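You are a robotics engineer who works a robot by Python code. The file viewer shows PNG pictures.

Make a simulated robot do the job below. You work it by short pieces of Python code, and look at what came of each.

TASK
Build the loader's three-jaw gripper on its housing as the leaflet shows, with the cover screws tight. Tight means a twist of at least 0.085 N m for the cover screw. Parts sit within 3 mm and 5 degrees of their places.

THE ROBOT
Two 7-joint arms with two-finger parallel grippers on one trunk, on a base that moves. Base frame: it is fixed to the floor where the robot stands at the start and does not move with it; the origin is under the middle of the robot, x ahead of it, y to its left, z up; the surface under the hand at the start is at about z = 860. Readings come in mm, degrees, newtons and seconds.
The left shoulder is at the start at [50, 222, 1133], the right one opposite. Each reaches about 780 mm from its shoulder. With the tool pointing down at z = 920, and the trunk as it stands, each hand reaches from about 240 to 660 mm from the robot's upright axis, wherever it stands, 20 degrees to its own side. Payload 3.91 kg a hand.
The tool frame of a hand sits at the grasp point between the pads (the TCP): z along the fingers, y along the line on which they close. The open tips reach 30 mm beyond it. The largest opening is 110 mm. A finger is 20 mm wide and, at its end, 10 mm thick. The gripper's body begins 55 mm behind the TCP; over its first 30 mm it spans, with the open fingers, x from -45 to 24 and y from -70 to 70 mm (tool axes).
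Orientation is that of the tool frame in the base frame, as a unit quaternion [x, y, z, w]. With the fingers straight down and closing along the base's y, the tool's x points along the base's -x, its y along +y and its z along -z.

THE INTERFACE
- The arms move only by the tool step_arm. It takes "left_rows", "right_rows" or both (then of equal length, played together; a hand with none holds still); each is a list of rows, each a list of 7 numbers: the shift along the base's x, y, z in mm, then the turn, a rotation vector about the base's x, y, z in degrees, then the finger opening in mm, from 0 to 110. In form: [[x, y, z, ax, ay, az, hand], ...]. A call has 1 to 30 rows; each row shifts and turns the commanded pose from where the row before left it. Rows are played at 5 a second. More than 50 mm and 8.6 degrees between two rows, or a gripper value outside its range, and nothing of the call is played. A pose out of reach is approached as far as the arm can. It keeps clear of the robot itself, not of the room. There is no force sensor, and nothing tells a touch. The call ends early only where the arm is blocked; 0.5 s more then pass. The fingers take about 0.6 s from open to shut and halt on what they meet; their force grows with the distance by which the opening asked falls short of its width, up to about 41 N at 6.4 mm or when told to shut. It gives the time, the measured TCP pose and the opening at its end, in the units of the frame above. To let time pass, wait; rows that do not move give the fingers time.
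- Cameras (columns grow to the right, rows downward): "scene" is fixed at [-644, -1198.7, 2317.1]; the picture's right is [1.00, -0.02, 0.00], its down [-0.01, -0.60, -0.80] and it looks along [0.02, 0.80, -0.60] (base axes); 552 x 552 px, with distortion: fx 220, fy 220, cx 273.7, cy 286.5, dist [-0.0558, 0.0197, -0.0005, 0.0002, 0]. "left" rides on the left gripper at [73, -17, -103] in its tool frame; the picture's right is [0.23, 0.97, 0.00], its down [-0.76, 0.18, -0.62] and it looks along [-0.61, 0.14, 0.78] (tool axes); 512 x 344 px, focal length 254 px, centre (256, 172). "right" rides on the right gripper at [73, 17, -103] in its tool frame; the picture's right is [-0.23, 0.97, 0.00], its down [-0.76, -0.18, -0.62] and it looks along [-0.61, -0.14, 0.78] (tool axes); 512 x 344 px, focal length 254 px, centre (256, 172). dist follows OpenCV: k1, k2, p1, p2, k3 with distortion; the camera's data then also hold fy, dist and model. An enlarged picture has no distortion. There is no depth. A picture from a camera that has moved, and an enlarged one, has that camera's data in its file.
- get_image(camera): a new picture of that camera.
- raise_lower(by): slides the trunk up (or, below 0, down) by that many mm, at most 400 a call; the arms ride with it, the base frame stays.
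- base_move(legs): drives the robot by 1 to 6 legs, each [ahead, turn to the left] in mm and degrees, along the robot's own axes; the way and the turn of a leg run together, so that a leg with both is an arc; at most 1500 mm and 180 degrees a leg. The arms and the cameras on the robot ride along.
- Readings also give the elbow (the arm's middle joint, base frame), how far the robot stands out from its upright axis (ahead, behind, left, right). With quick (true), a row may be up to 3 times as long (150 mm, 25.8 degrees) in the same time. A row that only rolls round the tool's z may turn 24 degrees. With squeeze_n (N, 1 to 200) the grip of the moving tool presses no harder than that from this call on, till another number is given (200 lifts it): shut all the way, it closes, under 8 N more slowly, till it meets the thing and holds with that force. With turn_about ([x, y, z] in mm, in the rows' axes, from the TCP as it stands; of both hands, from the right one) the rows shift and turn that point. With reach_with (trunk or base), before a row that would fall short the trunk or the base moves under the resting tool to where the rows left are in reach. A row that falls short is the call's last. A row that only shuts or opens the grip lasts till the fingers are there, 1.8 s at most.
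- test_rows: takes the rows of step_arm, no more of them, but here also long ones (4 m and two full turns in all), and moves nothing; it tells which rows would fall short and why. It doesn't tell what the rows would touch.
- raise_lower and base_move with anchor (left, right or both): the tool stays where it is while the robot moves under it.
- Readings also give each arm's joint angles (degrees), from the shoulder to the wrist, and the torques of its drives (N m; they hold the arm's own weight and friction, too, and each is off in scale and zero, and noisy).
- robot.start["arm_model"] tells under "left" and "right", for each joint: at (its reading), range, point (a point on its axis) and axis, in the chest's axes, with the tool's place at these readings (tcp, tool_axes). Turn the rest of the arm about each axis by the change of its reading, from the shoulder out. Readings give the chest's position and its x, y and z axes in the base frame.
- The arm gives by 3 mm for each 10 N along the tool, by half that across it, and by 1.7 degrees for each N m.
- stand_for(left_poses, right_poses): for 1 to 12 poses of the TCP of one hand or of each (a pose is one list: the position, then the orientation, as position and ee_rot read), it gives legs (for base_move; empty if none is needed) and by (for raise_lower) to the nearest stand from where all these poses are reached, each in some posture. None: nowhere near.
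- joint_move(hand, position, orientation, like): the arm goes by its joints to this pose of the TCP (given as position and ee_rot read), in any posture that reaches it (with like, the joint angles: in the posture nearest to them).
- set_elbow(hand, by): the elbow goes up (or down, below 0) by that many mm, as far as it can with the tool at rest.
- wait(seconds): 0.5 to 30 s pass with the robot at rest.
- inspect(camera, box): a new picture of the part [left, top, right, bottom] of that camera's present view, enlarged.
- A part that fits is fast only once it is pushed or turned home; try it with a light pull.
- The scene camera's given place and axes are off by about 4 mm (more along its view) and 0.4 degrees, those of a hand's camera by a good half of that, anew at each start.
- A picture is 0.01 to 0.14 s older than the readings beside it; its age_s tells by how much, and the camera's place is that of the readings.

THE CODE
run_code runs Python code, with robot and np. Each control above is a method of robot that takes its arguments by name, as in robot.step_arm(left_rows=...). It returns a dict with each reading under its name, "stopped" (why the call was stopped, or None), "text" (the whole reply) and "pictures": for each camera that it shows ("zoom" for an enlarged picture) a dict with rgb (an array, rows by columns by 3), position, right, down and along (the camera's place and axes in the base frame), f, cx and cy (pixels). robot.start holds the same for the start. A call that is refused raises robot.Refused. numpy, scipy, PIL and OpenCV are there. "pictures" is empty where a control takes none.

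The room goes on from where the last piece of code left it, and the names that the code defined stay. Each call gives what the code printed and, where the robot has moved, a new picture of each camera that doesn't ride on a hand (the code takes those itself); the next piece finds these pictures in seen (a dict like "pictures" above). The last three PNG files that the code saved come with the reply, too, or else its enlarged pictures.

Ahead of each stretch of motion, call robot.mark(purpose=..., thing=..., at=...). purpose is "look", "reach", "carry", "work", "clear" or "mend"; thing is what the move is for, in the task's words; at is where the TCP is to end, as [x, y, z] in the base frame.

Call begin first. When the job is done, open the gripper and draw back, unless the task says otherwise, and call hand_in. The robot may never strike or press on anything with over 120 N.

Request:
begin()

```text
The code runs in /workdir/runs/start0.
t: 0.0
left_position: [402.9, 14.8, 1188.1]
left_ee_rot: [0.0, 1.0, 0.0, 0.0]
left_gripper_width: 110.1
left_joint angles: [115.7, 11.9, -76.8, 78.9, -67.2, 111.6, -105.6]
left_joint torques: [13.84, 1.62, 5.43, -2.16, 0.0, -0.22, -0.12]
left_elbow: [314.4, 266.0, 1262.9]
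right_position: [444.4, -337.9, 1104.4]
right_ee_rot: [0.001, 1.0, 0.0, -0.001]
right_gripper_width: 109.9
right_joint angles: [100.8, 58.7, -74.3, 90.3, -83.7, 114.8, -146.2]
right_joint torques: [8.76, -1.01, 7.4, -0.03, 0.04, 0.07, 0.02]
right_elbow: [214.0, -467.0, 1170.2]
trunk travel left (down, up): [-375.0, 107.0]
robot x, y, heading: [1.5, -2.4, -0.1]
stands out: [492.0, 293.0, 330.0, 532.0]
chest position: [0.1, 1.7, 1133.2]
chest axes: [[1.0, 0.0, 0.0], [0.0, 1.0, 0.0], [0.0, 0.0, 1.0]]
at 0 s; pictures: scene
```

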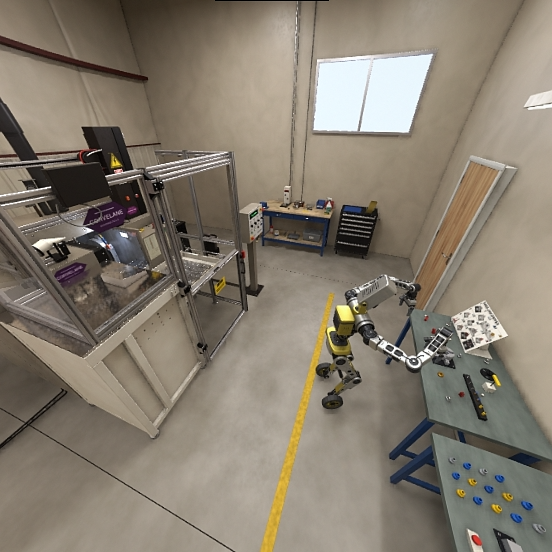

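```python
from PIL import Image
import json
def save(p,name,scale=1):
    im=Image.fromarray(p['rgb'])
    if scale!=1: im=im.resize((int(im.width*scale),int(im.height*scale)),Image.LANCZOS)
    im.save(name)
r=robot.inspect(camera='scene',box=[400,285,530,430]); save(r['pictures']['zoom'],'z.png')
print(r['text'])
L=robot.get_image(camera='left'); save(L['pictures']['left'],'l.png',2)
R=robot.get_image(camera='right'); save(R['pictures']['right'],'r.png',2)
print(L['text']); 
print({k:v for k,v in L['pictures']['left'].items() if k!='rgb'})
print({k:v for k,v in robot.start.items() if k not in('pictures',)})
```

```text
3.66 times; it has an f, cx and cy of its own
taken
{'position': array([ 329.9,   -2.8, 1291.9]), 'right': array([-2.272e-01,  9.738e-01, -1.000e-04]), 'down': array([0.7615, 0.1778, 0.6232]), 'along': array([ 0.6069,  0.1416, -0.782 ]), 'f': 253.8, 'cx': 256.0, 'cy': 172.0, 'age_s': 0.042}
{'stopped': None, 'text': 't: 0.0\nleft_position: [402.9, 14.8, 1188.1]\nleft_ee_rot: [0.0, 1.0, 0.0, 0.0]\nleft_gripper_width: 110.1\nleft_joint angles: [115.7, 11.9, -76.8, 78.9, -67.2, 111.6, -105.6]\nleft_joint torques: [13.84, 1.62, 5.43, -2.16, 0.0, -0.22, -0.12]\nleft_elbow: [314.4, 266.0, 1262.9]\nright_position: [444.4, -337.9, 1104.4]\nright_ee_rot: [0.001, 1.0, 0.0, -0.001]\nright_gripper_width: 109.9\nright_joint angles: [100.8, 58.7, -74.3, 90.3, -83.7, 114.8, -146.2]\nright_joint torques: [8.76, -1.01, 7.4, -0.03, 0.04, 0.07, 0.02]\nright_elbow: [214.0, -467.0, 1170.2]\ntrunk travel left (down, up): [-375.0, 107.0]\nrobot x, y, heading: [1.5, -2.4, -0.1]\nstands out: [492.0, 293.0, 330.0, 532.0]\nchest position: [0.1, 1.7, 1133.2]\nchest axes: [[1.0, 0.0, 0.0], [0.0, 1.0, 0.0], [0.0, 0.0, 1.0]]', 't': 0.0, 'left_position': [402.9, 14.8, 1188.1], 'left_ee_rot':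 [0.0, 1.0, 0.0, 0.0], 'left_gripper_width': 110.1, 'left_joint angles': [115.7, 11.9, -76.8, 78.9, -67.2, 111.6, -105.6], 'left_joint torques': [13.84, 1.62, 5.43, -2.16, 0.0, -0.22, -0.12], 'left_elbow': [314.4, 266.0, 1262.9], 'right_position': [444.4, -337.9, 1104.4], 'right_ee_rot': [0.001, 1.0, 0.0, -0.001], 'right_gripper_width': 109.9, 'right_joint angles': [100.8, 58.7, -74.3, 90.3, -83.7, 114.8, -146.2], 'right_joint torques': [8.76, -1.01, 7.4, -0.03, 0.04, 0.07, 0.02], 'right_elbow': [214.0, -467.0, 1170.2], 'trunk travel left (down, up)': [-375.0, 107.0], 'robot x, y, heading': [1.5, -2.4, -0.1], 'stands out': [492.0, 293.0, 330.0, 532.0], 'chest position': [0.1, 1.7, 1133.2], 'chest axes': [[1.0, 0.0, 0.0], [0.0, 1.0, 0.0], [0.0, 0.0, 1.0]], 'arm_model': {'left': {'at': [115.69, 11.89, -76.84, 78.88, -67.23, 111.62, -105.63], 'range': [[-66.0, 170.0], [-23.0, 147.0], [-147.0, 147.0], [2.0, 144.0], [-164.0, 164.0], [-115.0, 115.0], [-172.0, 172.0]], 'point': [[50.0, 157.8, 0.0], [50.0, 222.2, 0.0], [128.7, 240.6, 37.9], [314.1, 264.5, 132.1], [354.2, 189.7, 173.2], [403.2, 14.4, 245.4], [403.2, 14.4, 190.4]], 'axis': [[0.0, -1.0, 0.0], [-0.4335, 0.0, 0.9011], [-0.8818, -0.2061, -0.4242], [0.4644, -0.2228, -0.8571], [-0.2506, 0.8952, -0.3685], [0.963, 0.2696, 0.0], [-0.0001, 0.0002, 1.0]], 'slides': [False, False, False, False, False, False, False], 'tcp': [403.2, 14.4, 55.4], 'tool_axes': [[-1.0, -0.0001, -0.0001], [-0.0001, 1.0, -0.0002], [0.0001, -0.0002, -1.0]]}, 'right': {'at': [100.75, 58.65, -74.27, 90.27, -83.71, 114.77, -146.17], 'range': [[-66.0, 170.0], [-23.0, 147.0], [-147.0, 147.0], [2.0, 144.0], [-164.0, 164.0], [-115.0, 115.0], [-172.0, 172.0]], 'point': [[50.0, -157.8, 0.0], [50.0, -222.2, 0.0], [95.6, -298.5, 8.7], [217.2, -466.4, 37.3], [297.1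, -436.9, 77.9], [444.8, -338.0, 160.0], [444.9, -338.0, 105.0]], 'axis': [[0.0, -1.0, 0.0], [0.1866, 0.0, -0.9824], [0.5111, -0.854, 0.0971], [-0.4071, -0.1411, 0.9024], [0.7545, 0.5048, 0.4193], [-0.5562, 0.831, 0.0004], [0.0001, 0.0005, -1.0]], 'slides': [False, False, False, False, False, False, False], 'tcp': [444.9, -337.9, -30.0], 'tool_axes': [[-1.0, 0.0006, -0.0001], [0.0006, 1.0, 0.0005], [0.0001, 0.0005, -1.0]]}}}
at 0 s; pictures: z.png, l.png, r.png
```

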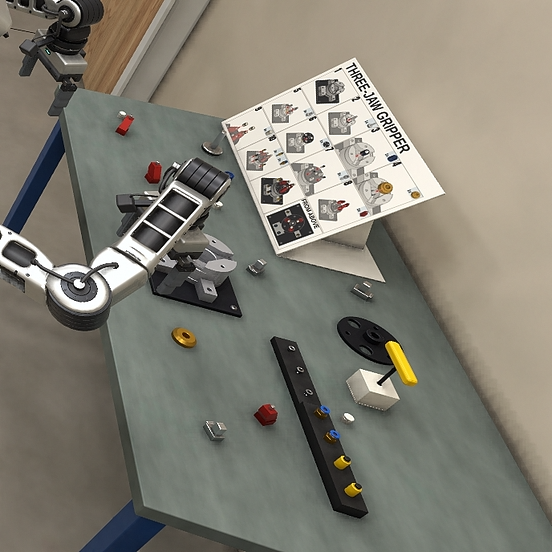

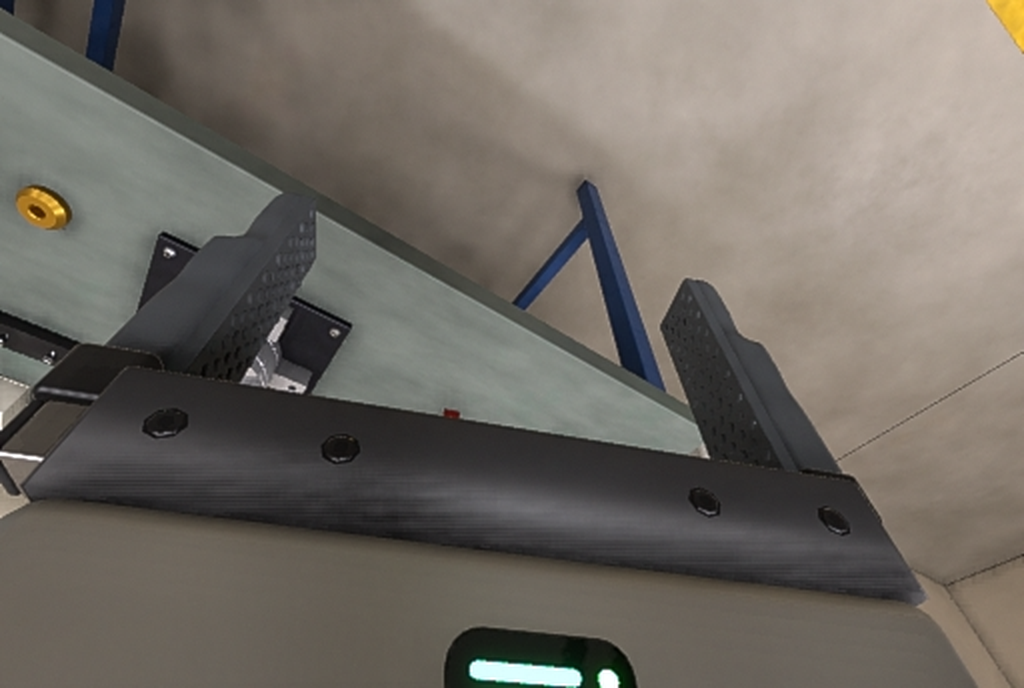

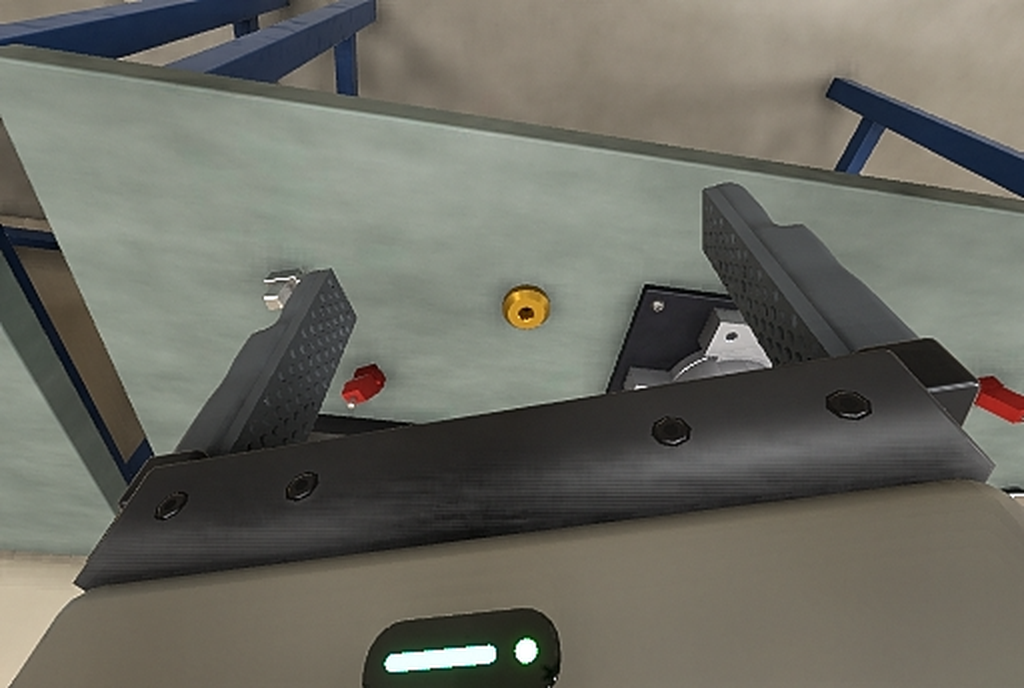

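```python
r=robot.inspect(camera='scene',box=[448,297,512,361]); save(r['pictures']['zoom'],'z1.png',2)
print(r['text'], r['pictures']['zoom']['rgb'].shape)
r=robot.inspect(camera='scene',box=[405,305,475,375]); save(r['pictures']['zoom'],'z2.png',2)
r=robot.inspect(camera='scene',box=[435,355,510,430]); save(r['pictures']['zoom'],'z3.png',2)
```

```text
8.04 times; it has an f, cx and cy of its own (552, 552, 3)
at 0 s; pictures: z1.png, z2.png, z3.png
```

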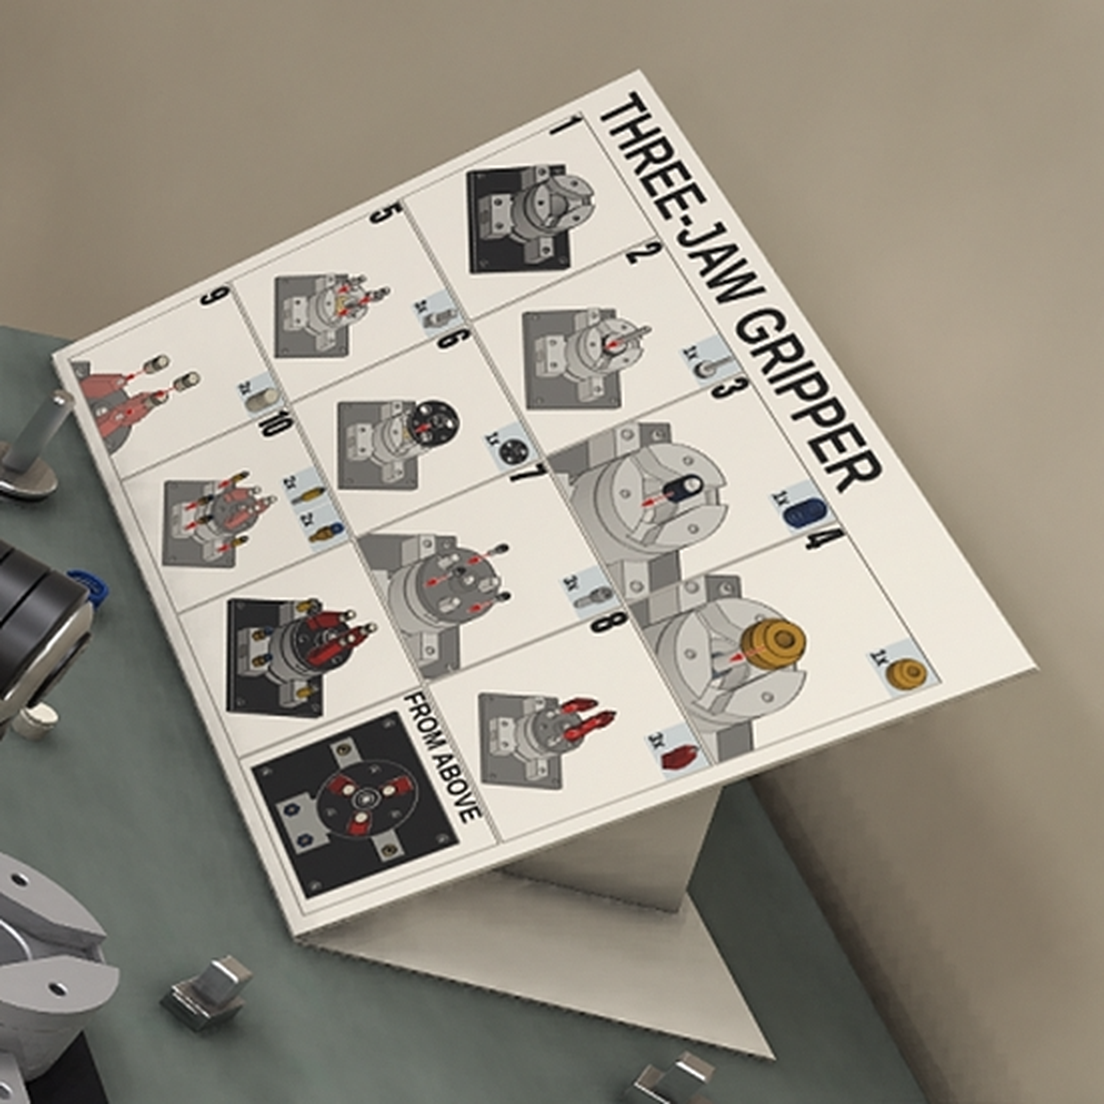

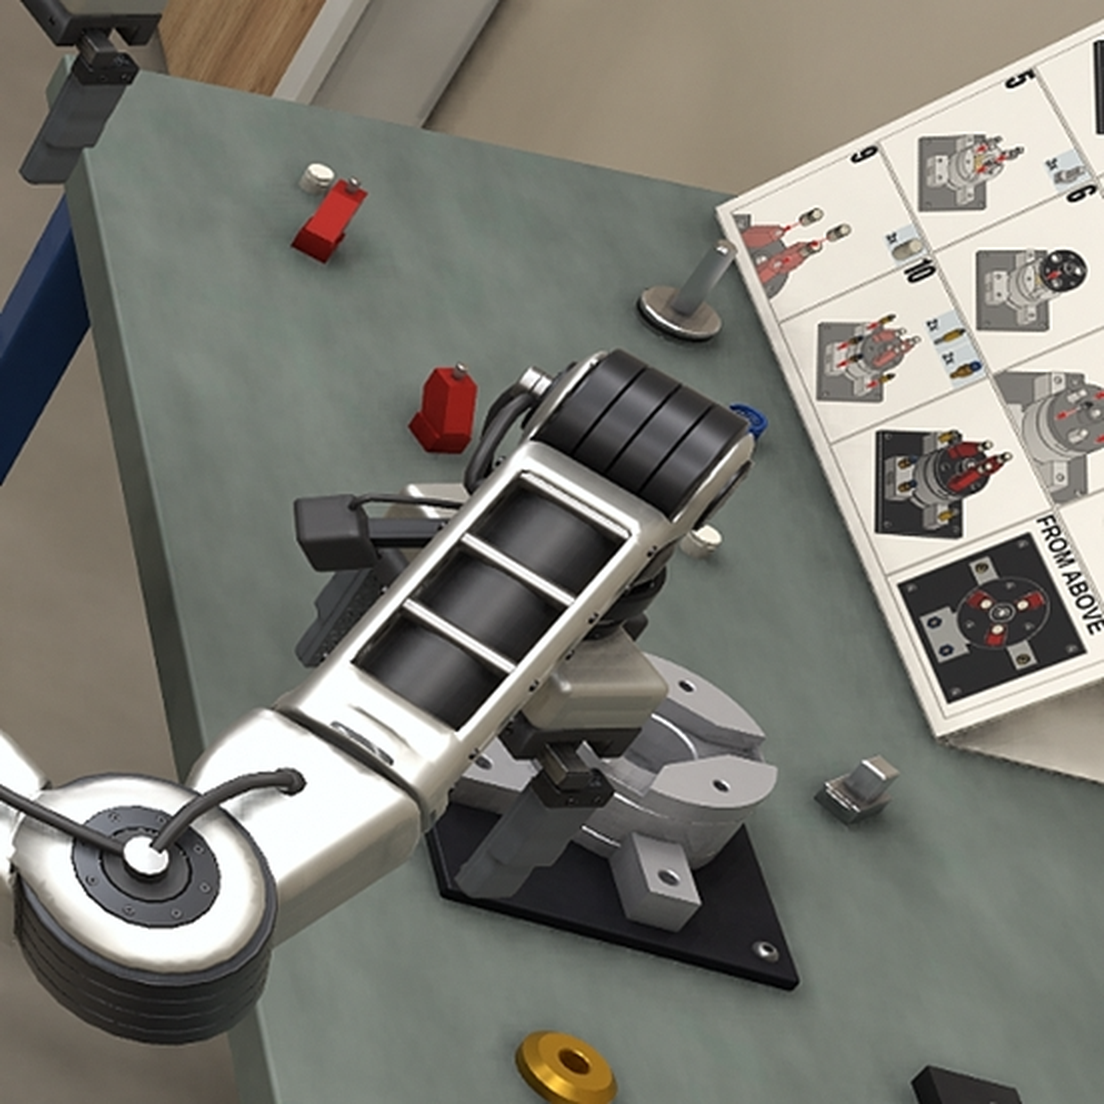

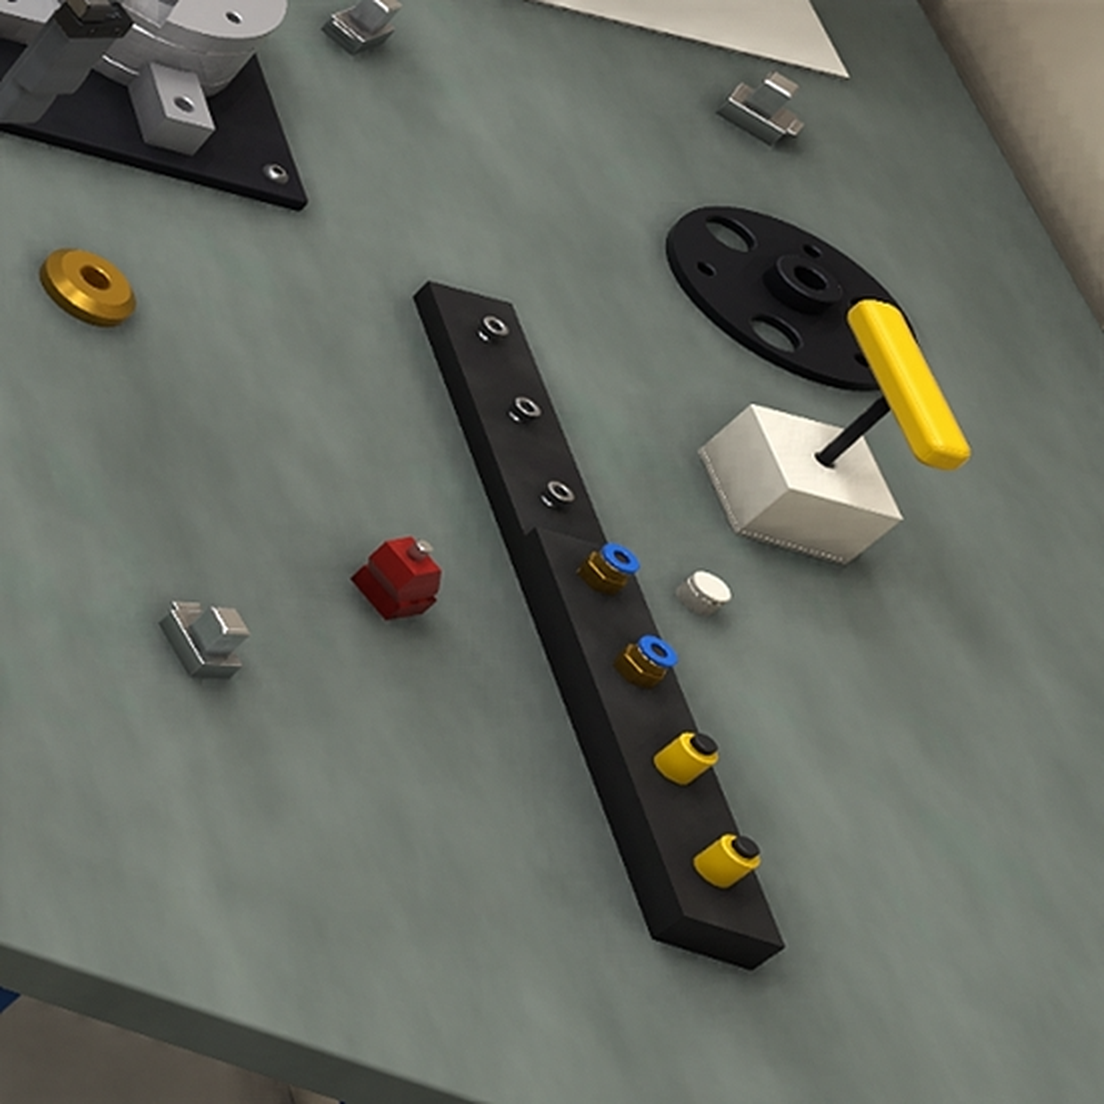

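```python
import cv2, time
from scipy.spatial.transform import Rotation as Rot
r=robot.inspect(camera='scene',box=[448,297,512,361]); P=r['pictures']['zoom']
print({k:v for k,v in P.items() if k!='rgb'})
src=np.float32([[640,70],[1040,668],[297,938],[52,355]])/2
W,H=1400,1150
M=cv2.getPerspectiveTransform(src,np.float32([[0,0],[W,0],[W,H],[0,H]]))
im=cv2.warpPerspective(P['rgb'],M,(W,H),flags=cv2.INTER_CUBIC)
Image.fromarray(im).save('leaf.png')
print({k:v for k,v in robot.start['pictures']['scene'].items() if k!='rgb'})
```

```text
{'position': array([ -644. , -1198.7,  2317.1]), 'right': array([ 0.9998, -0.0216,  0.    ]), 'down': array([-0.013 , -0.6029, -0.7977]), 'along': array([ 0.0172,  0.7975, -0.603 ]), 'f': 1769.2, 'cx': -1442.1, 'cy': -80.1, 'age_s': 0.016}
{'position': array([ -644. , -1198.7,  2317.1]), 'right': array([ 0.9998, -0.0216,  0.    ]), 'down': array([-0.013 , -0.6029, -0.7977]), 'along': array([ 0.0172,  0.7975, -0.603 ]), 'f': 220.0, 'cx': 273.7, 'cy': 286.5, 'fy': 220.0, 'dist': array([-0.0558,  0.0197, -0.0005,  0.0002,  0.    ]), 'model': 'radial', 'age_s': 0.016}
at 0 s; pictures: leaf.png
```

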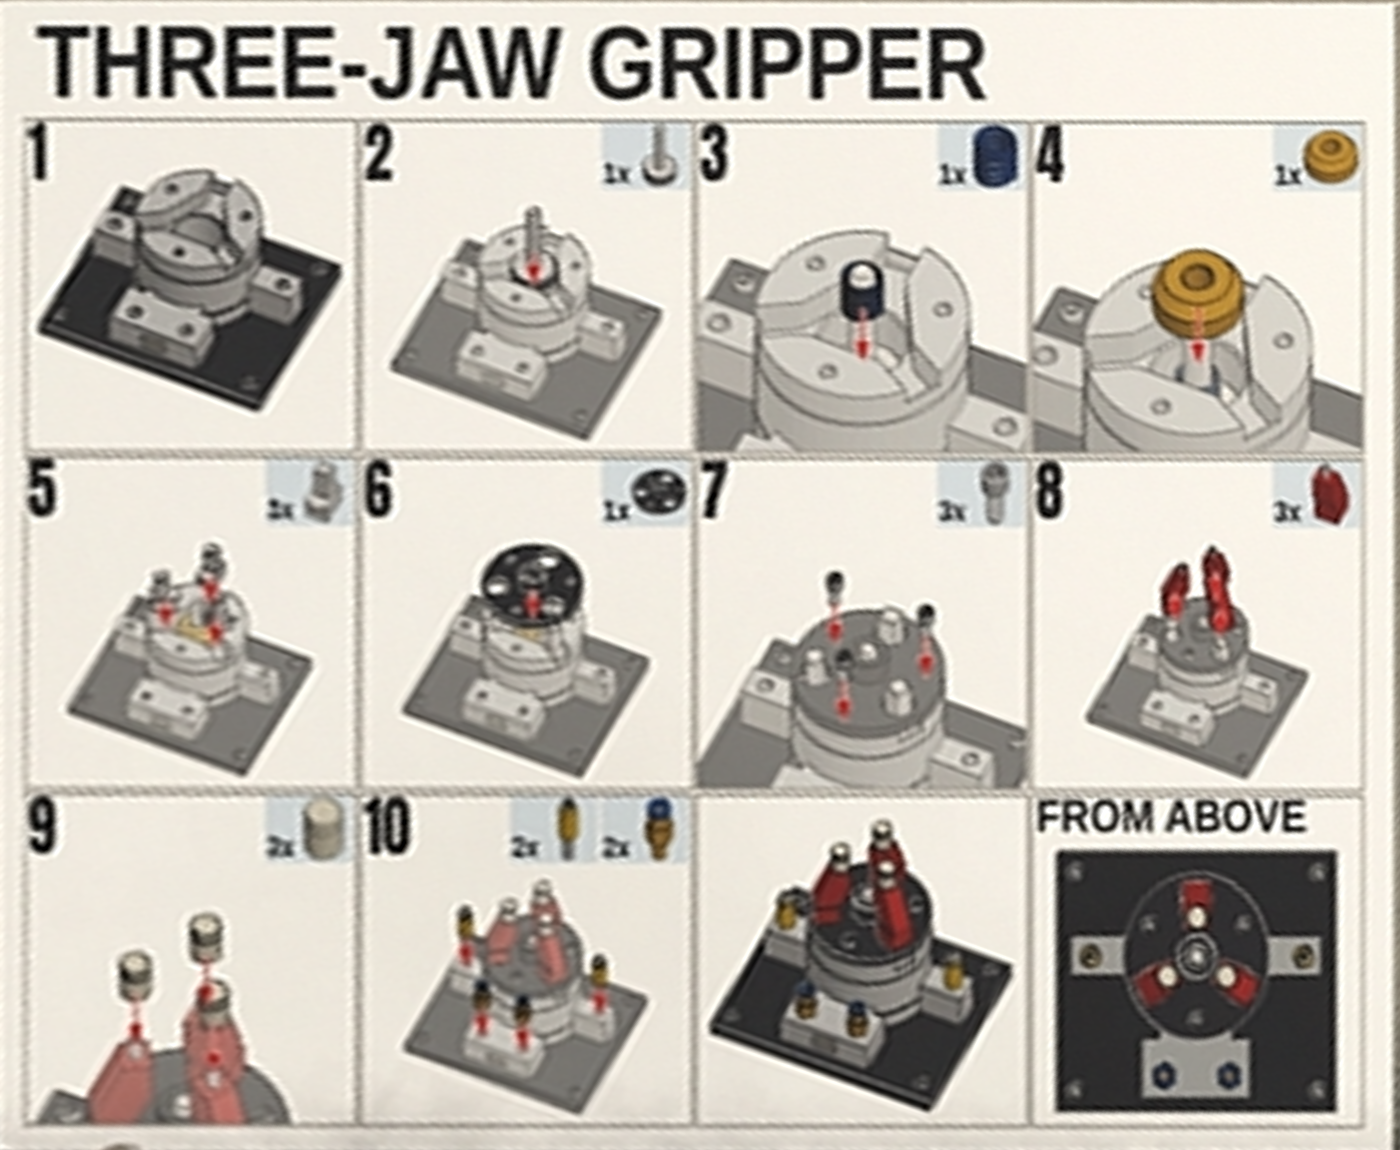

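```python
def ray(P,u,v):
    d=P['along']+P['right']*(u-P['cx'])/P['f']+P['down']*(v-P['cy'])/P['f']
    return np.array(P['position'],float), d/np.linalg.norm(d)
def onz(P,u,v,z):
    o,d=ray(P,u,v); return o+d*(z-o[2])/d[2]
def proj(P,X):
    X=np.asarray(X,float)-P['position']
    a=X@P['along']
    return np.stack([P['cx']+P['f']*(X@P['right'])/a, P['cy']+P['f']*(X@P['down'])/a],-1)
def tri(*rays):
    A=np.zeros((3,3));b=np.zeros(3)
    for o,d in rays:
        M=np.eye(3)-np.outer(d,d);A+=M;b+=M@o
    X=np.linalg.solve(A,b)
    return X,[float(np.linalg.norm(np.cross(X-o,d))) for o,d in rays]
def topdown(P,z,x0,x1,y0,y1,s=2,grid=50):
    # picture: up = +x, left = +y
    H=int((x1-x0)*s);W=int((y1-y0)*s)
    yy,xx=np.meshgrid(y1-(np.arange(W))/s, x1-(np.arange(H))/s)
    X=np.stack([xx,yy,np.full_like(xx,z)],-1)
    uv=proj(P,X).astype(np.float32)
    im=cv2.remap(P['rgb'],uv[...,0],uv[...,1],cv2.INTER_CUBIC)
    return im
def addgrid(im,x0,x1,y0,y1,s,grid):
    im=im.copy(); ov=im.copy()
    for x in np.arange(np.ceil(x0/grid)*grid,x1+.01,grid):
        v=int(round((x1-x)*s)); cv2.line(ov,(0,v),(im.shape[1],v),(0,255,255),1)
    for y in np.arange(np.ceil(y0/grid)*grid,y1+.01,grid):
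        u=int(round((y1-y)*s)); cv2.line(ov,(u,0),(u,im.shape[0]),(0,255,255),1)
    im=cv2.addWeighted(im,.7,ov,.3,0)
    for x in np.arange(np.ceil(x0/grid)*grid,x1+.01,grid):
        v=int(round((x1-x)*s)); cv2.putText(im,'%g'%x,(2,v-2),0,.45,(255,255,0),1)
    for y in np.arange(np.ceil(y0/grid)*grid,y1+.01,grid):
        u=int(round((y1-y)*s)); cv2.putText(im,'%g'%y,(u+2,12),0,.45,(255,255,0),1)
    return im
SZ=[]
for box in ([405,300,497,392],[420,345,512,437]):
    SZ.append(robot.inspect(camera='scene',box=box)['pictures']['zoom'])
ext=(250,950,-750,450)
a=topdown(SZ[0],860,*ext,s=1.3); b=topdown(SZ[1],860,*ext,s=1.3)
m=(b.sum(2)>0); a[m]=b[m]
Image.fromarray(addgrid(a,*ext,1.3,100)).save('map.png')
```

```text
at 0 s; pictures: map.png
```

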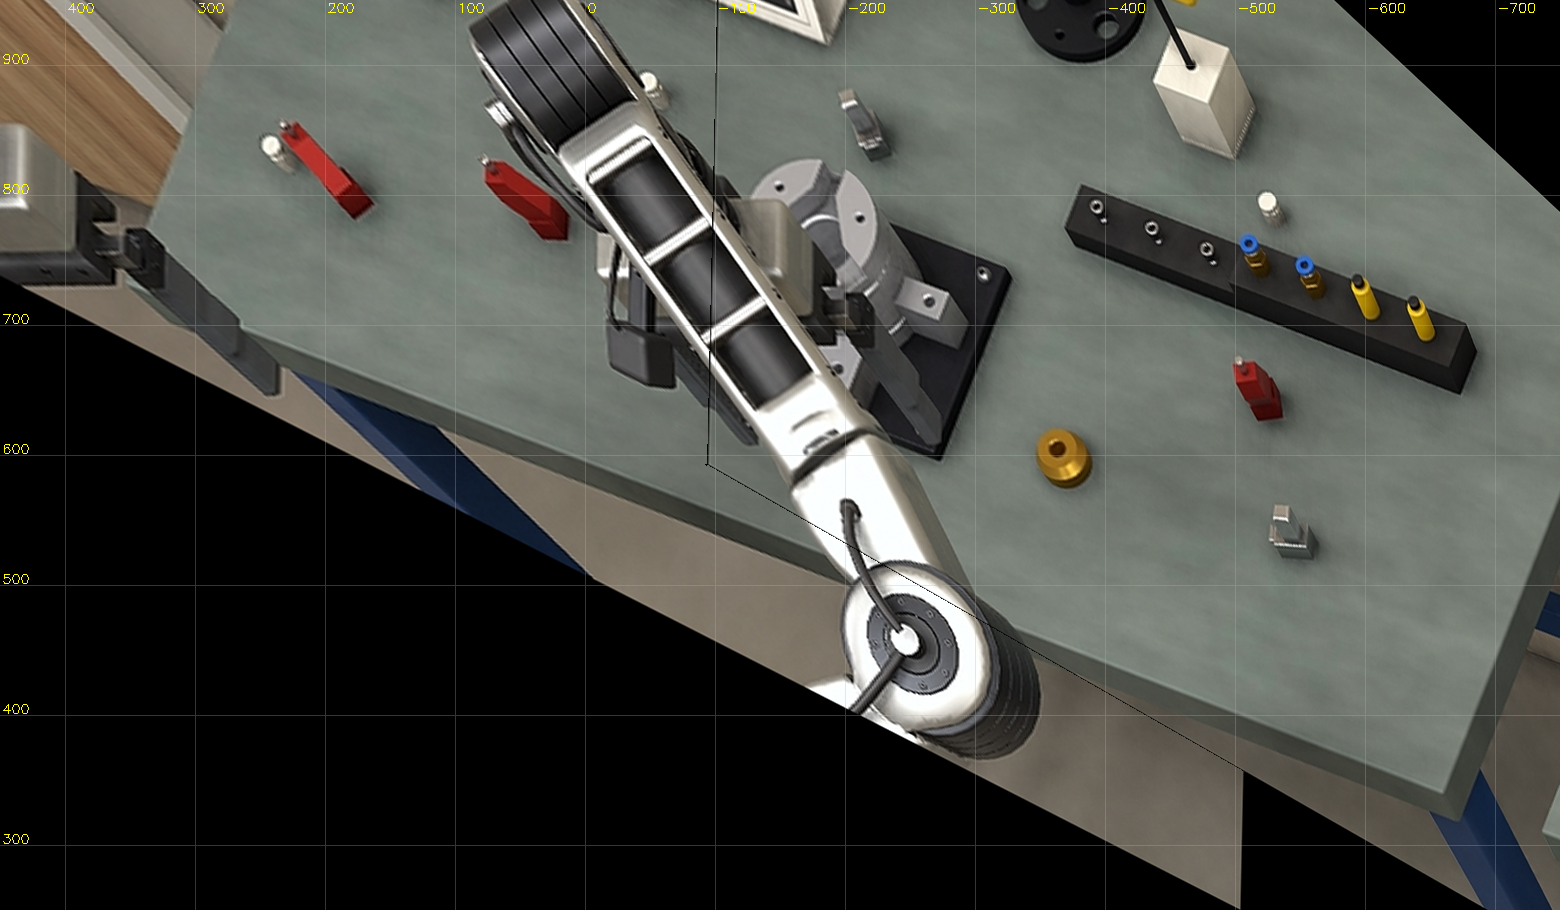

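```python
SZ.append(robot.inspect(camera='scene',box=[445,310,537,402])['pictures']['zoom'])
ext=(300,1250,-800,400)
a=topdown(SZ[0],860,*ext,s=1.2)
for S in SZ[1:]:
    b=topdown(S,860,*ext,s=1.2)
    m=cv2.erode((b.sum(2)>0).astype(np.uint8),np.ones((5,5)))>0; a[m]=b[m]
Image.fromarray(addgrid(a,*ext,1.2,100)).save('map.png')
PR=R['pictures']['right'];PL=L['pictures']['left']
z=robot.inspect(camera='right',box=[220,110,400,230])['pictures']['zoom']; save(z,'zr.png',2); zr=z
print({k:v for k,v in z.items() if k!='rgb'},z['rgb'].shape)
z=robot.inspect(camera='left',box=[0,70,200,205])['pictures']['zoom']; save(z,'zl.png',2); zl=z
```

```text
{'position': array([ 370.9, -319.9, 1206.6]), 'right': array([ 2.277e-01,  9.737e-01, -2.000e-04]), 'down': array([ 0.763 , -0.1783,  0.6213]), 'along': array([ 0.6049, -0.1416, -0.7836]), 'f': 722.0, 'cx': 102.4, 'cy': 177.7, 'age_s': 0.015} (344, 512, 3)
at 0 s; pictures: map.png, zr.png, zl.png
```

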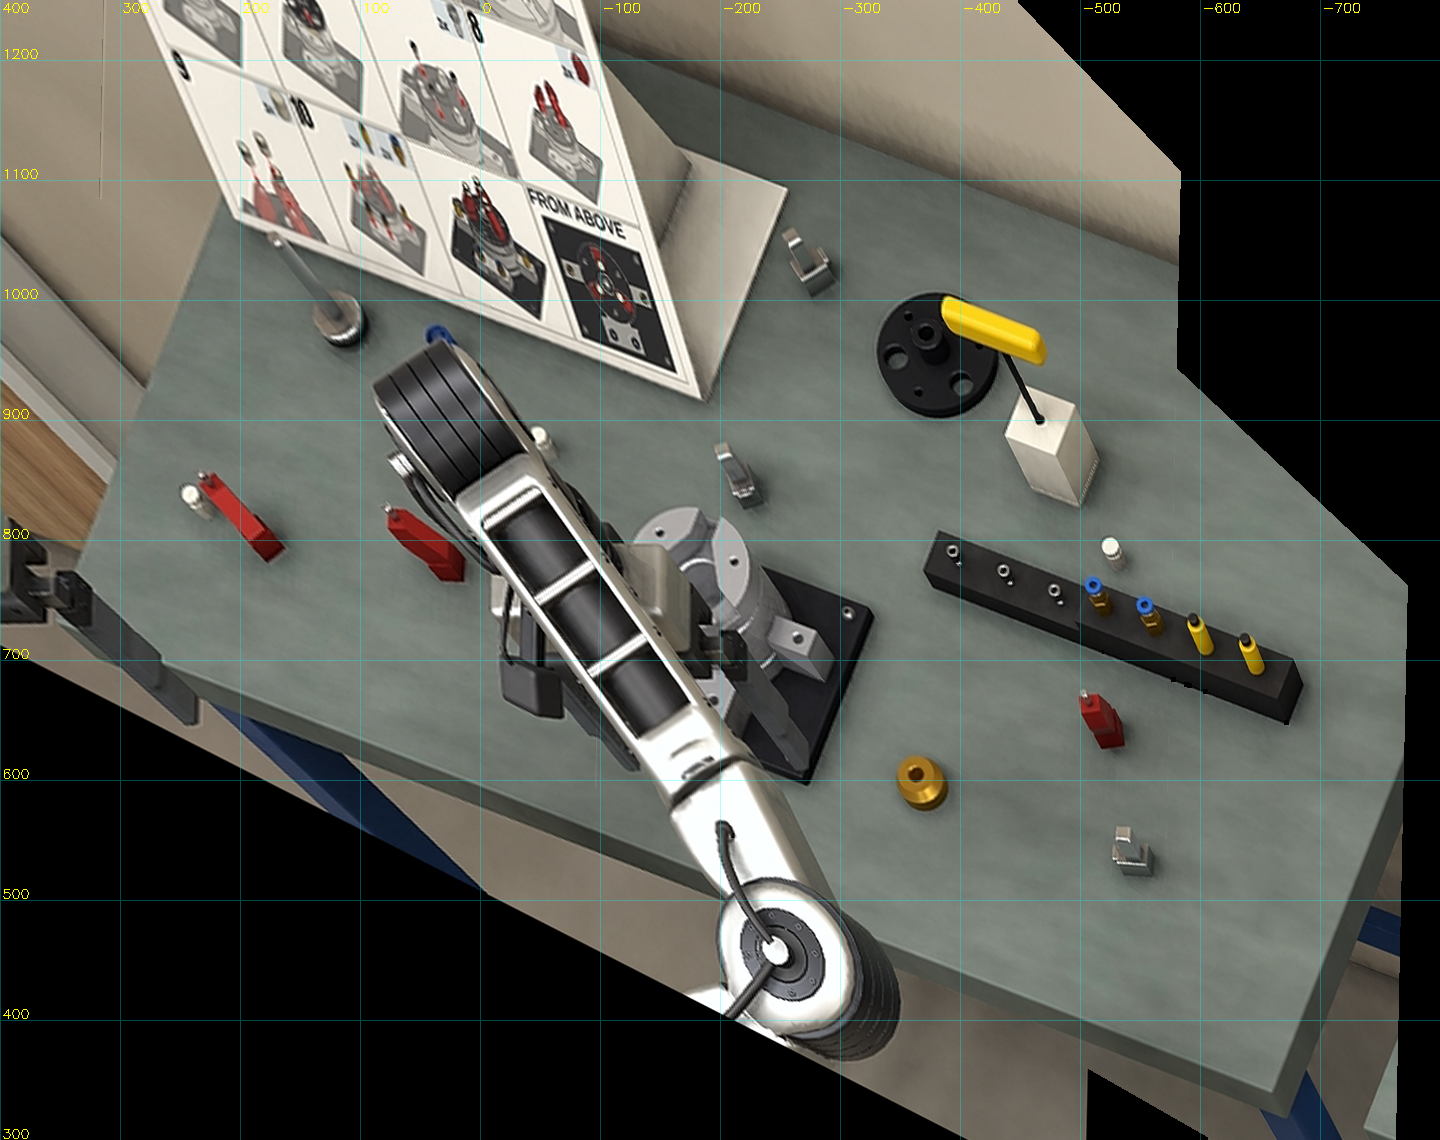

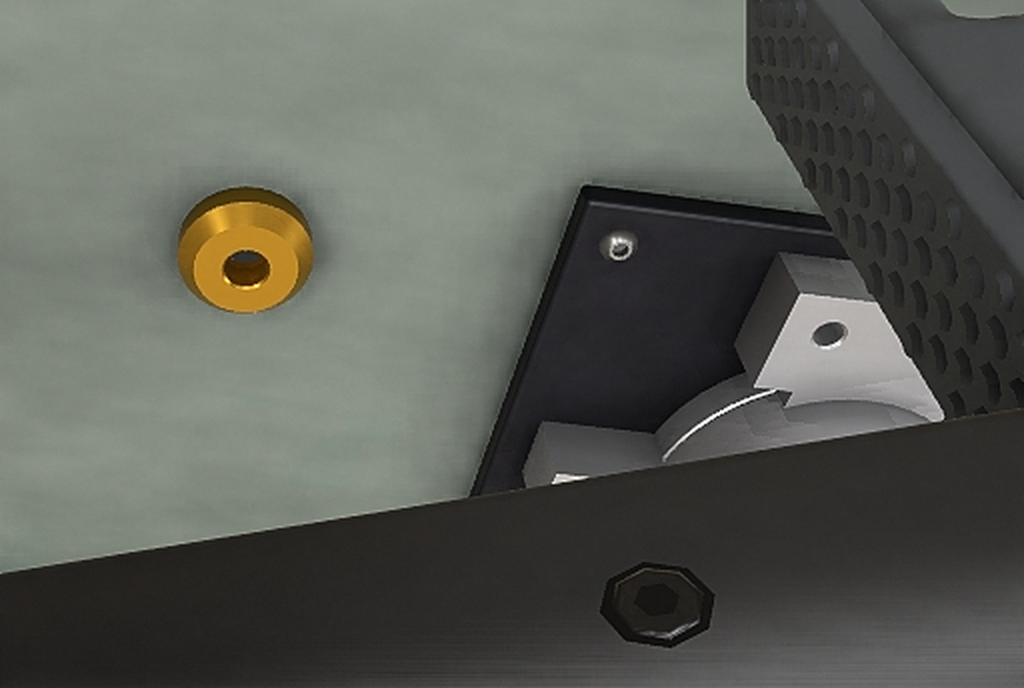

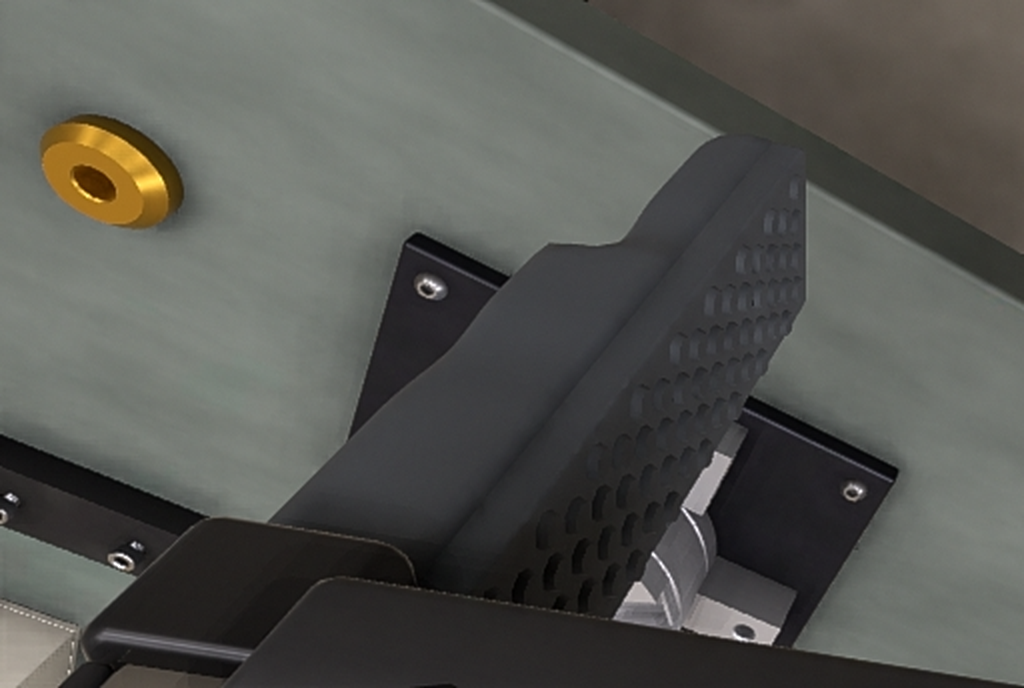

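```python
S2=robot.inspect(camera='scene',box=[435,355,510,430])['pictures']['zoom']
print('cone top',tri(ray(zr,246/2,268/2),ray(zl,93/2,181/2)), tri(ray(zr,246/2,268/2),ray(zl,93/2,181/2),ray(S2,96/2,277/2)))
print('screw',tri(ray(zr,619/2,248/2),ray(zl,429/2,287/2)))
print('corner',tri(ray(zr,583/2,186/2),ray(zl,417/2,234/2)))
print('screw left',onz(zl,853/2,491/2,872))
print('screw far',onz(S2,276/2,172/2,872))
for k in ['left','right']:
    pass
S0=robot.inspect(camera='scene',box=[405,305,475,375])['pictures']['zoom']
for n,uv in dict(piston=(680,320),tip1=(313,188),jaw1=(318,250),jaw2=(440,435),tip2=(700,550)).items():
    print(n,onz(S0,uv[0]/2,uv[1]/2,860).round())
```

```text
cone top (array([ 600.83970249, -361.60498776,  875.7313693 ]), [1.82376509691912, 1.8237650969193209]) (array([ 603.93479853, -365.14574041,  867.84162997]), [2.7405666672230353, 4.120270760932597, 3.92922480800737])
screw (array([ 619.4448657 , -259.18972825,  873.52587897]), [1.8720514319011952, 1.8720514319012673])
corner (array([ 604.41892236, -265.86341678,  862.96884803]), [2.3473059684321216, 2.3473059684320194])
screw left [ 683.01557746 -109.54531699  872.        ]
screw far [ 728.80442049 -313.57170273  872.        ]
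piston [982. 111. 860.]
tip1 [825. 226. 860.]
jaw1 [797. 173. 860.]
jaw2 [781.  25. 860.]
tip2 [876. -60. 860.]
at 0 s; pictures: 014_zoom.png, 015_zoom.png
```

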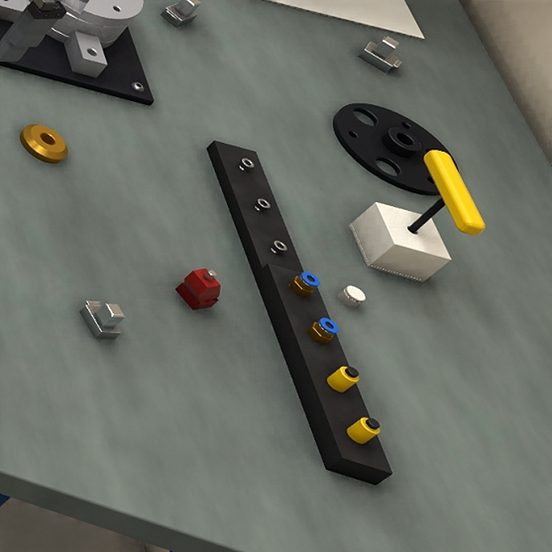

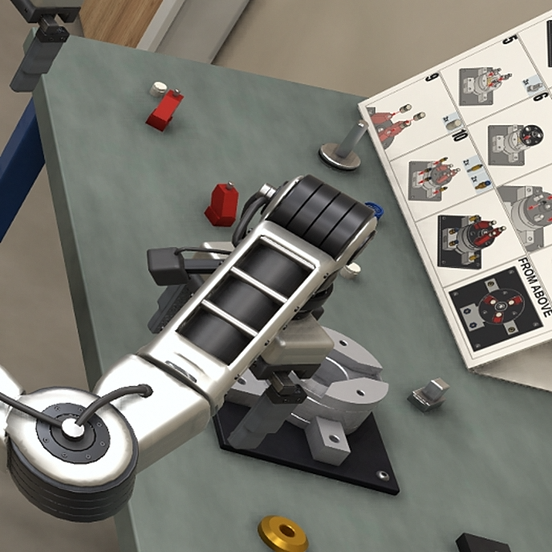

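```python
SB=robot.inspect(camera='scene',box=[295,270,445,420])['pictures']['zoom']; save(SB,'z1.png',2)
def quat(yaw,tilt=0):
    # yaw: heading of the tool's -x axis (away from camera); tilt>0: fingers lean toward that heading
    return Rot.from_euler('z',yaw,degrees=True)*Rot.from_euler('y',-tilt,degrees=True)*Rot.from_quat([0,1,0,0])
def pose(p,yaw,tilt=0): return list(map(float,p))+list(quat(yaw,tilt).as_quat())
print(quat(0,20).as_matrix())
H=[706,-211,960]
for name,lp,rp in [('all',[pose(H,-21),pose([982,111,920],-21),pose([825,226,890],-21)],[pose(H,-21),pose([950,-385,890],-21),pose([857,-484,990],-21),pose([680,-660,900],-21),pose([530,-548,890],-21)]),
  ('all+slide2',[pose(H,-21),pose([982,111,920],-21),pose([825,226,890],-21),pose([1018,-283,890],-21)],[pose(H,-21),pose([950,-385,890],-21),pose([857,-484,990],-21),pose([680,-660,900],-21),pose([530,-548,890],-21)]),
  ('left',[pose(H,-21),pose([982,111,920],-21),pose([825,226,890],-21)],[pose(H,-21),pose([600,-365,890],-21)])]:
    try:
        r=robot.stand_for(left_poses=lp,right_poses=rp); print(name,r['text'])
    except Exception as e: print(name,e)
```

```text
[[-0.93969262  0.          0.34202014]
 [ 0.          1.          0.        ]
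 [-0.34202014  0.         -0.93969262]]
all legs: [[0.0, -9.5], [456.2, 0.0], [0.0, 9.5]]
by: -200.0
all+slide2 legs: None
by: None
left legs: [[0.0, -11.3], [382.4, 0.0], [0.0, -18.7]]
by: 0.0
at 0 s; pictures: scene, z1.png
```

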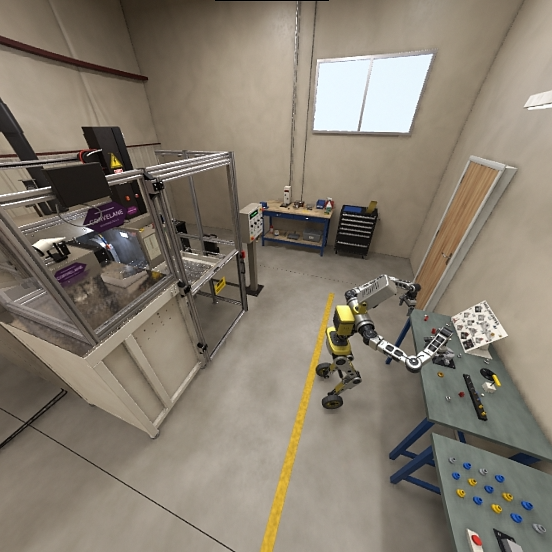

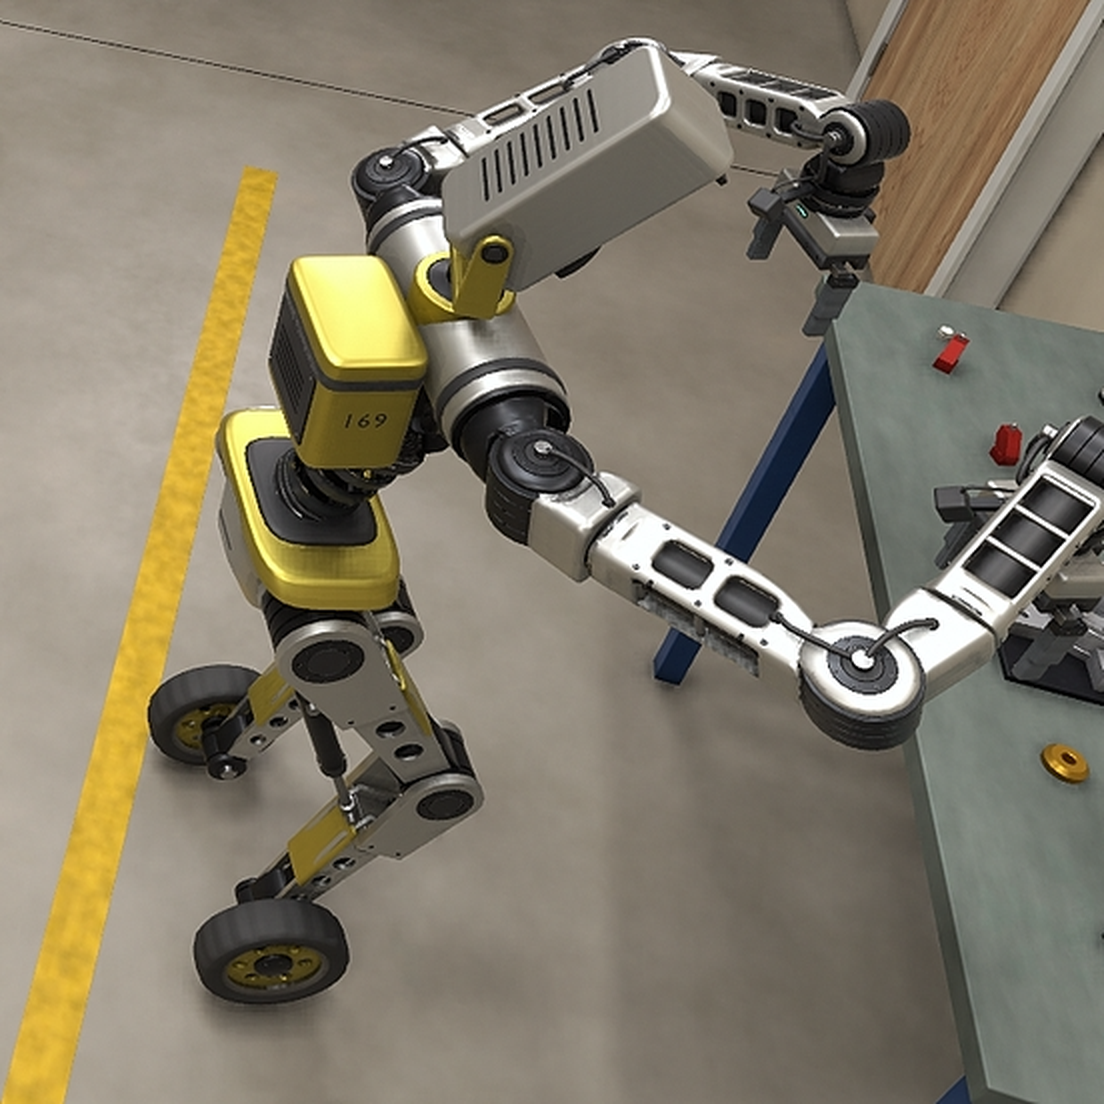

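```python
from scipy.optimize import least_squares
AM=robot.start['arm_model']
def fk(h,q,allpts=False):
    m=AM[h]; Rm=np.eye(3); t=np.zeros(3); pts=[];axs=[]
    for i in range(7):
        a=np.array(m['axis'][i]);a=a/np.linalg.norm(a);p=np.array(m['point'][i])
        pts.append(Rm@p+t); axs.append(Rm@a)
        Ri=Rot.from_rotvec(a*np.radians(q[i]-m['at'][i])).as_matrix()
        t=Rm@(p-Ri@p)+t; Rm=Rm@Ri
    T=np.array(m['tool_axes']).T
    P=Rm@np.array(m['tcp'])+t
    if allpts: return P,Rm@T,np.array(pts),np.array(axs)
    return P,Rm@T
def ik(h,p,Rm,q0=None,margin=3,w=0.02):
    m=AM[h]; rg=np.array(m['range']); lo=rg[:,0]+margin; hi=rg[:,1]-margin
    q0=np.clip(np.array(m['at'] if q0 is None else q0,float),lo+.01,hi-.01)
    def f(q):
        P,Rq=fk(h,q)
        return np.r_[P-p, 300*Rot.from_matrix(Rq@Rm.T).as_rotvec(), w*(q-q0)]
    def J(q):
        P,Rq,pts,axs=fk(h,q,True)
        k=np.pi/180
        return np.vstack([np.cross(axs,P-pts).T*k,300*axs.T*k,w*np.eye(7)])
    s=least_squares(f,q0,jac=J,bounds=(lo,hi),max_nfev=60)
    return s.x,np.linalg.norm(s.fun[:6])
def inchest(stand,p,Rw):
    x,y,hd,z=stand; Rb=Rot.from_euler('z',hd,degrees=True).as_matrix()
    return Rb.T@(np.array(p,float)-[x,y,z]), Rb.T@Rw.as_matrix()
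def reach(h,stand,p,yaw,tilt=0,q0=None):
    pc,Rc=inchest(stand,p,quat(yaw,tilt)); return ik(h,pc,Rc,q0)
for h in ['left','right']:
    pts=np.array(AM[h]['point']); print(h,np.linalg.norm(pts[3]-pts[1]),np.linalg.norm(pts[5]-pts[3]),np.linalg.norm(pts[5]-AM[h]['tcp']))
    q=np.array(AM[h]['at']);
    for e in [2,5,10,20,30,40]:
        q[3]=e; P,_,pp,_=fk(h,q,True); print(e,np.linalg.norm(pp[5]-pp[1]).round(),end='; ')
    print()
def ony(P,u,v,y):
    o,d=ray(P,u,v); return o+d*(y-o[1])/d[1]
for n,uv,y in [('pelvis front top right',(398,575),-150),('hip right',(328,660),-150),('hip front',(415,630),-60),('knee right',(445,803),-170),('knee front',(483,795),-170),('wheel',(272,965),-300),('waist front',(445,440),-50),('waist front',(445,440),0)]:
    print(n,ony(SB,uv[0]/2,uv[1]/2,y).round())
print(onz(SB,667/2,678/2,0))
```

```text
left 298.30941989819905 288.6619302921672 190.0
2 586.0; 5 587.0; 10 587.0; 20 584.0; 30 576.0; 40 564.0; 
right 298.2964465091731 288.6929337548808 190.00005263157166
2 586.0; 5 587.0; 10 587.0; 20 584.0; 30 576.0; 40 564.0; 
pelvis front top right [ -17. -150.  889.]
hip right [ -66. -150.  732.]
hip front [ 81. -60. 656.]
knee right [ 131. -170.  448.]
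knee front [ 175. -170.  465.]
wheel [ -97. -300.  310.]
waist front [ 43. -50. 995.]
waist front [ 73.   0. 937.]
[761.80661568 287.5179626    0.        ]
at 0 s; pictures: none, as the robot has not moved
```

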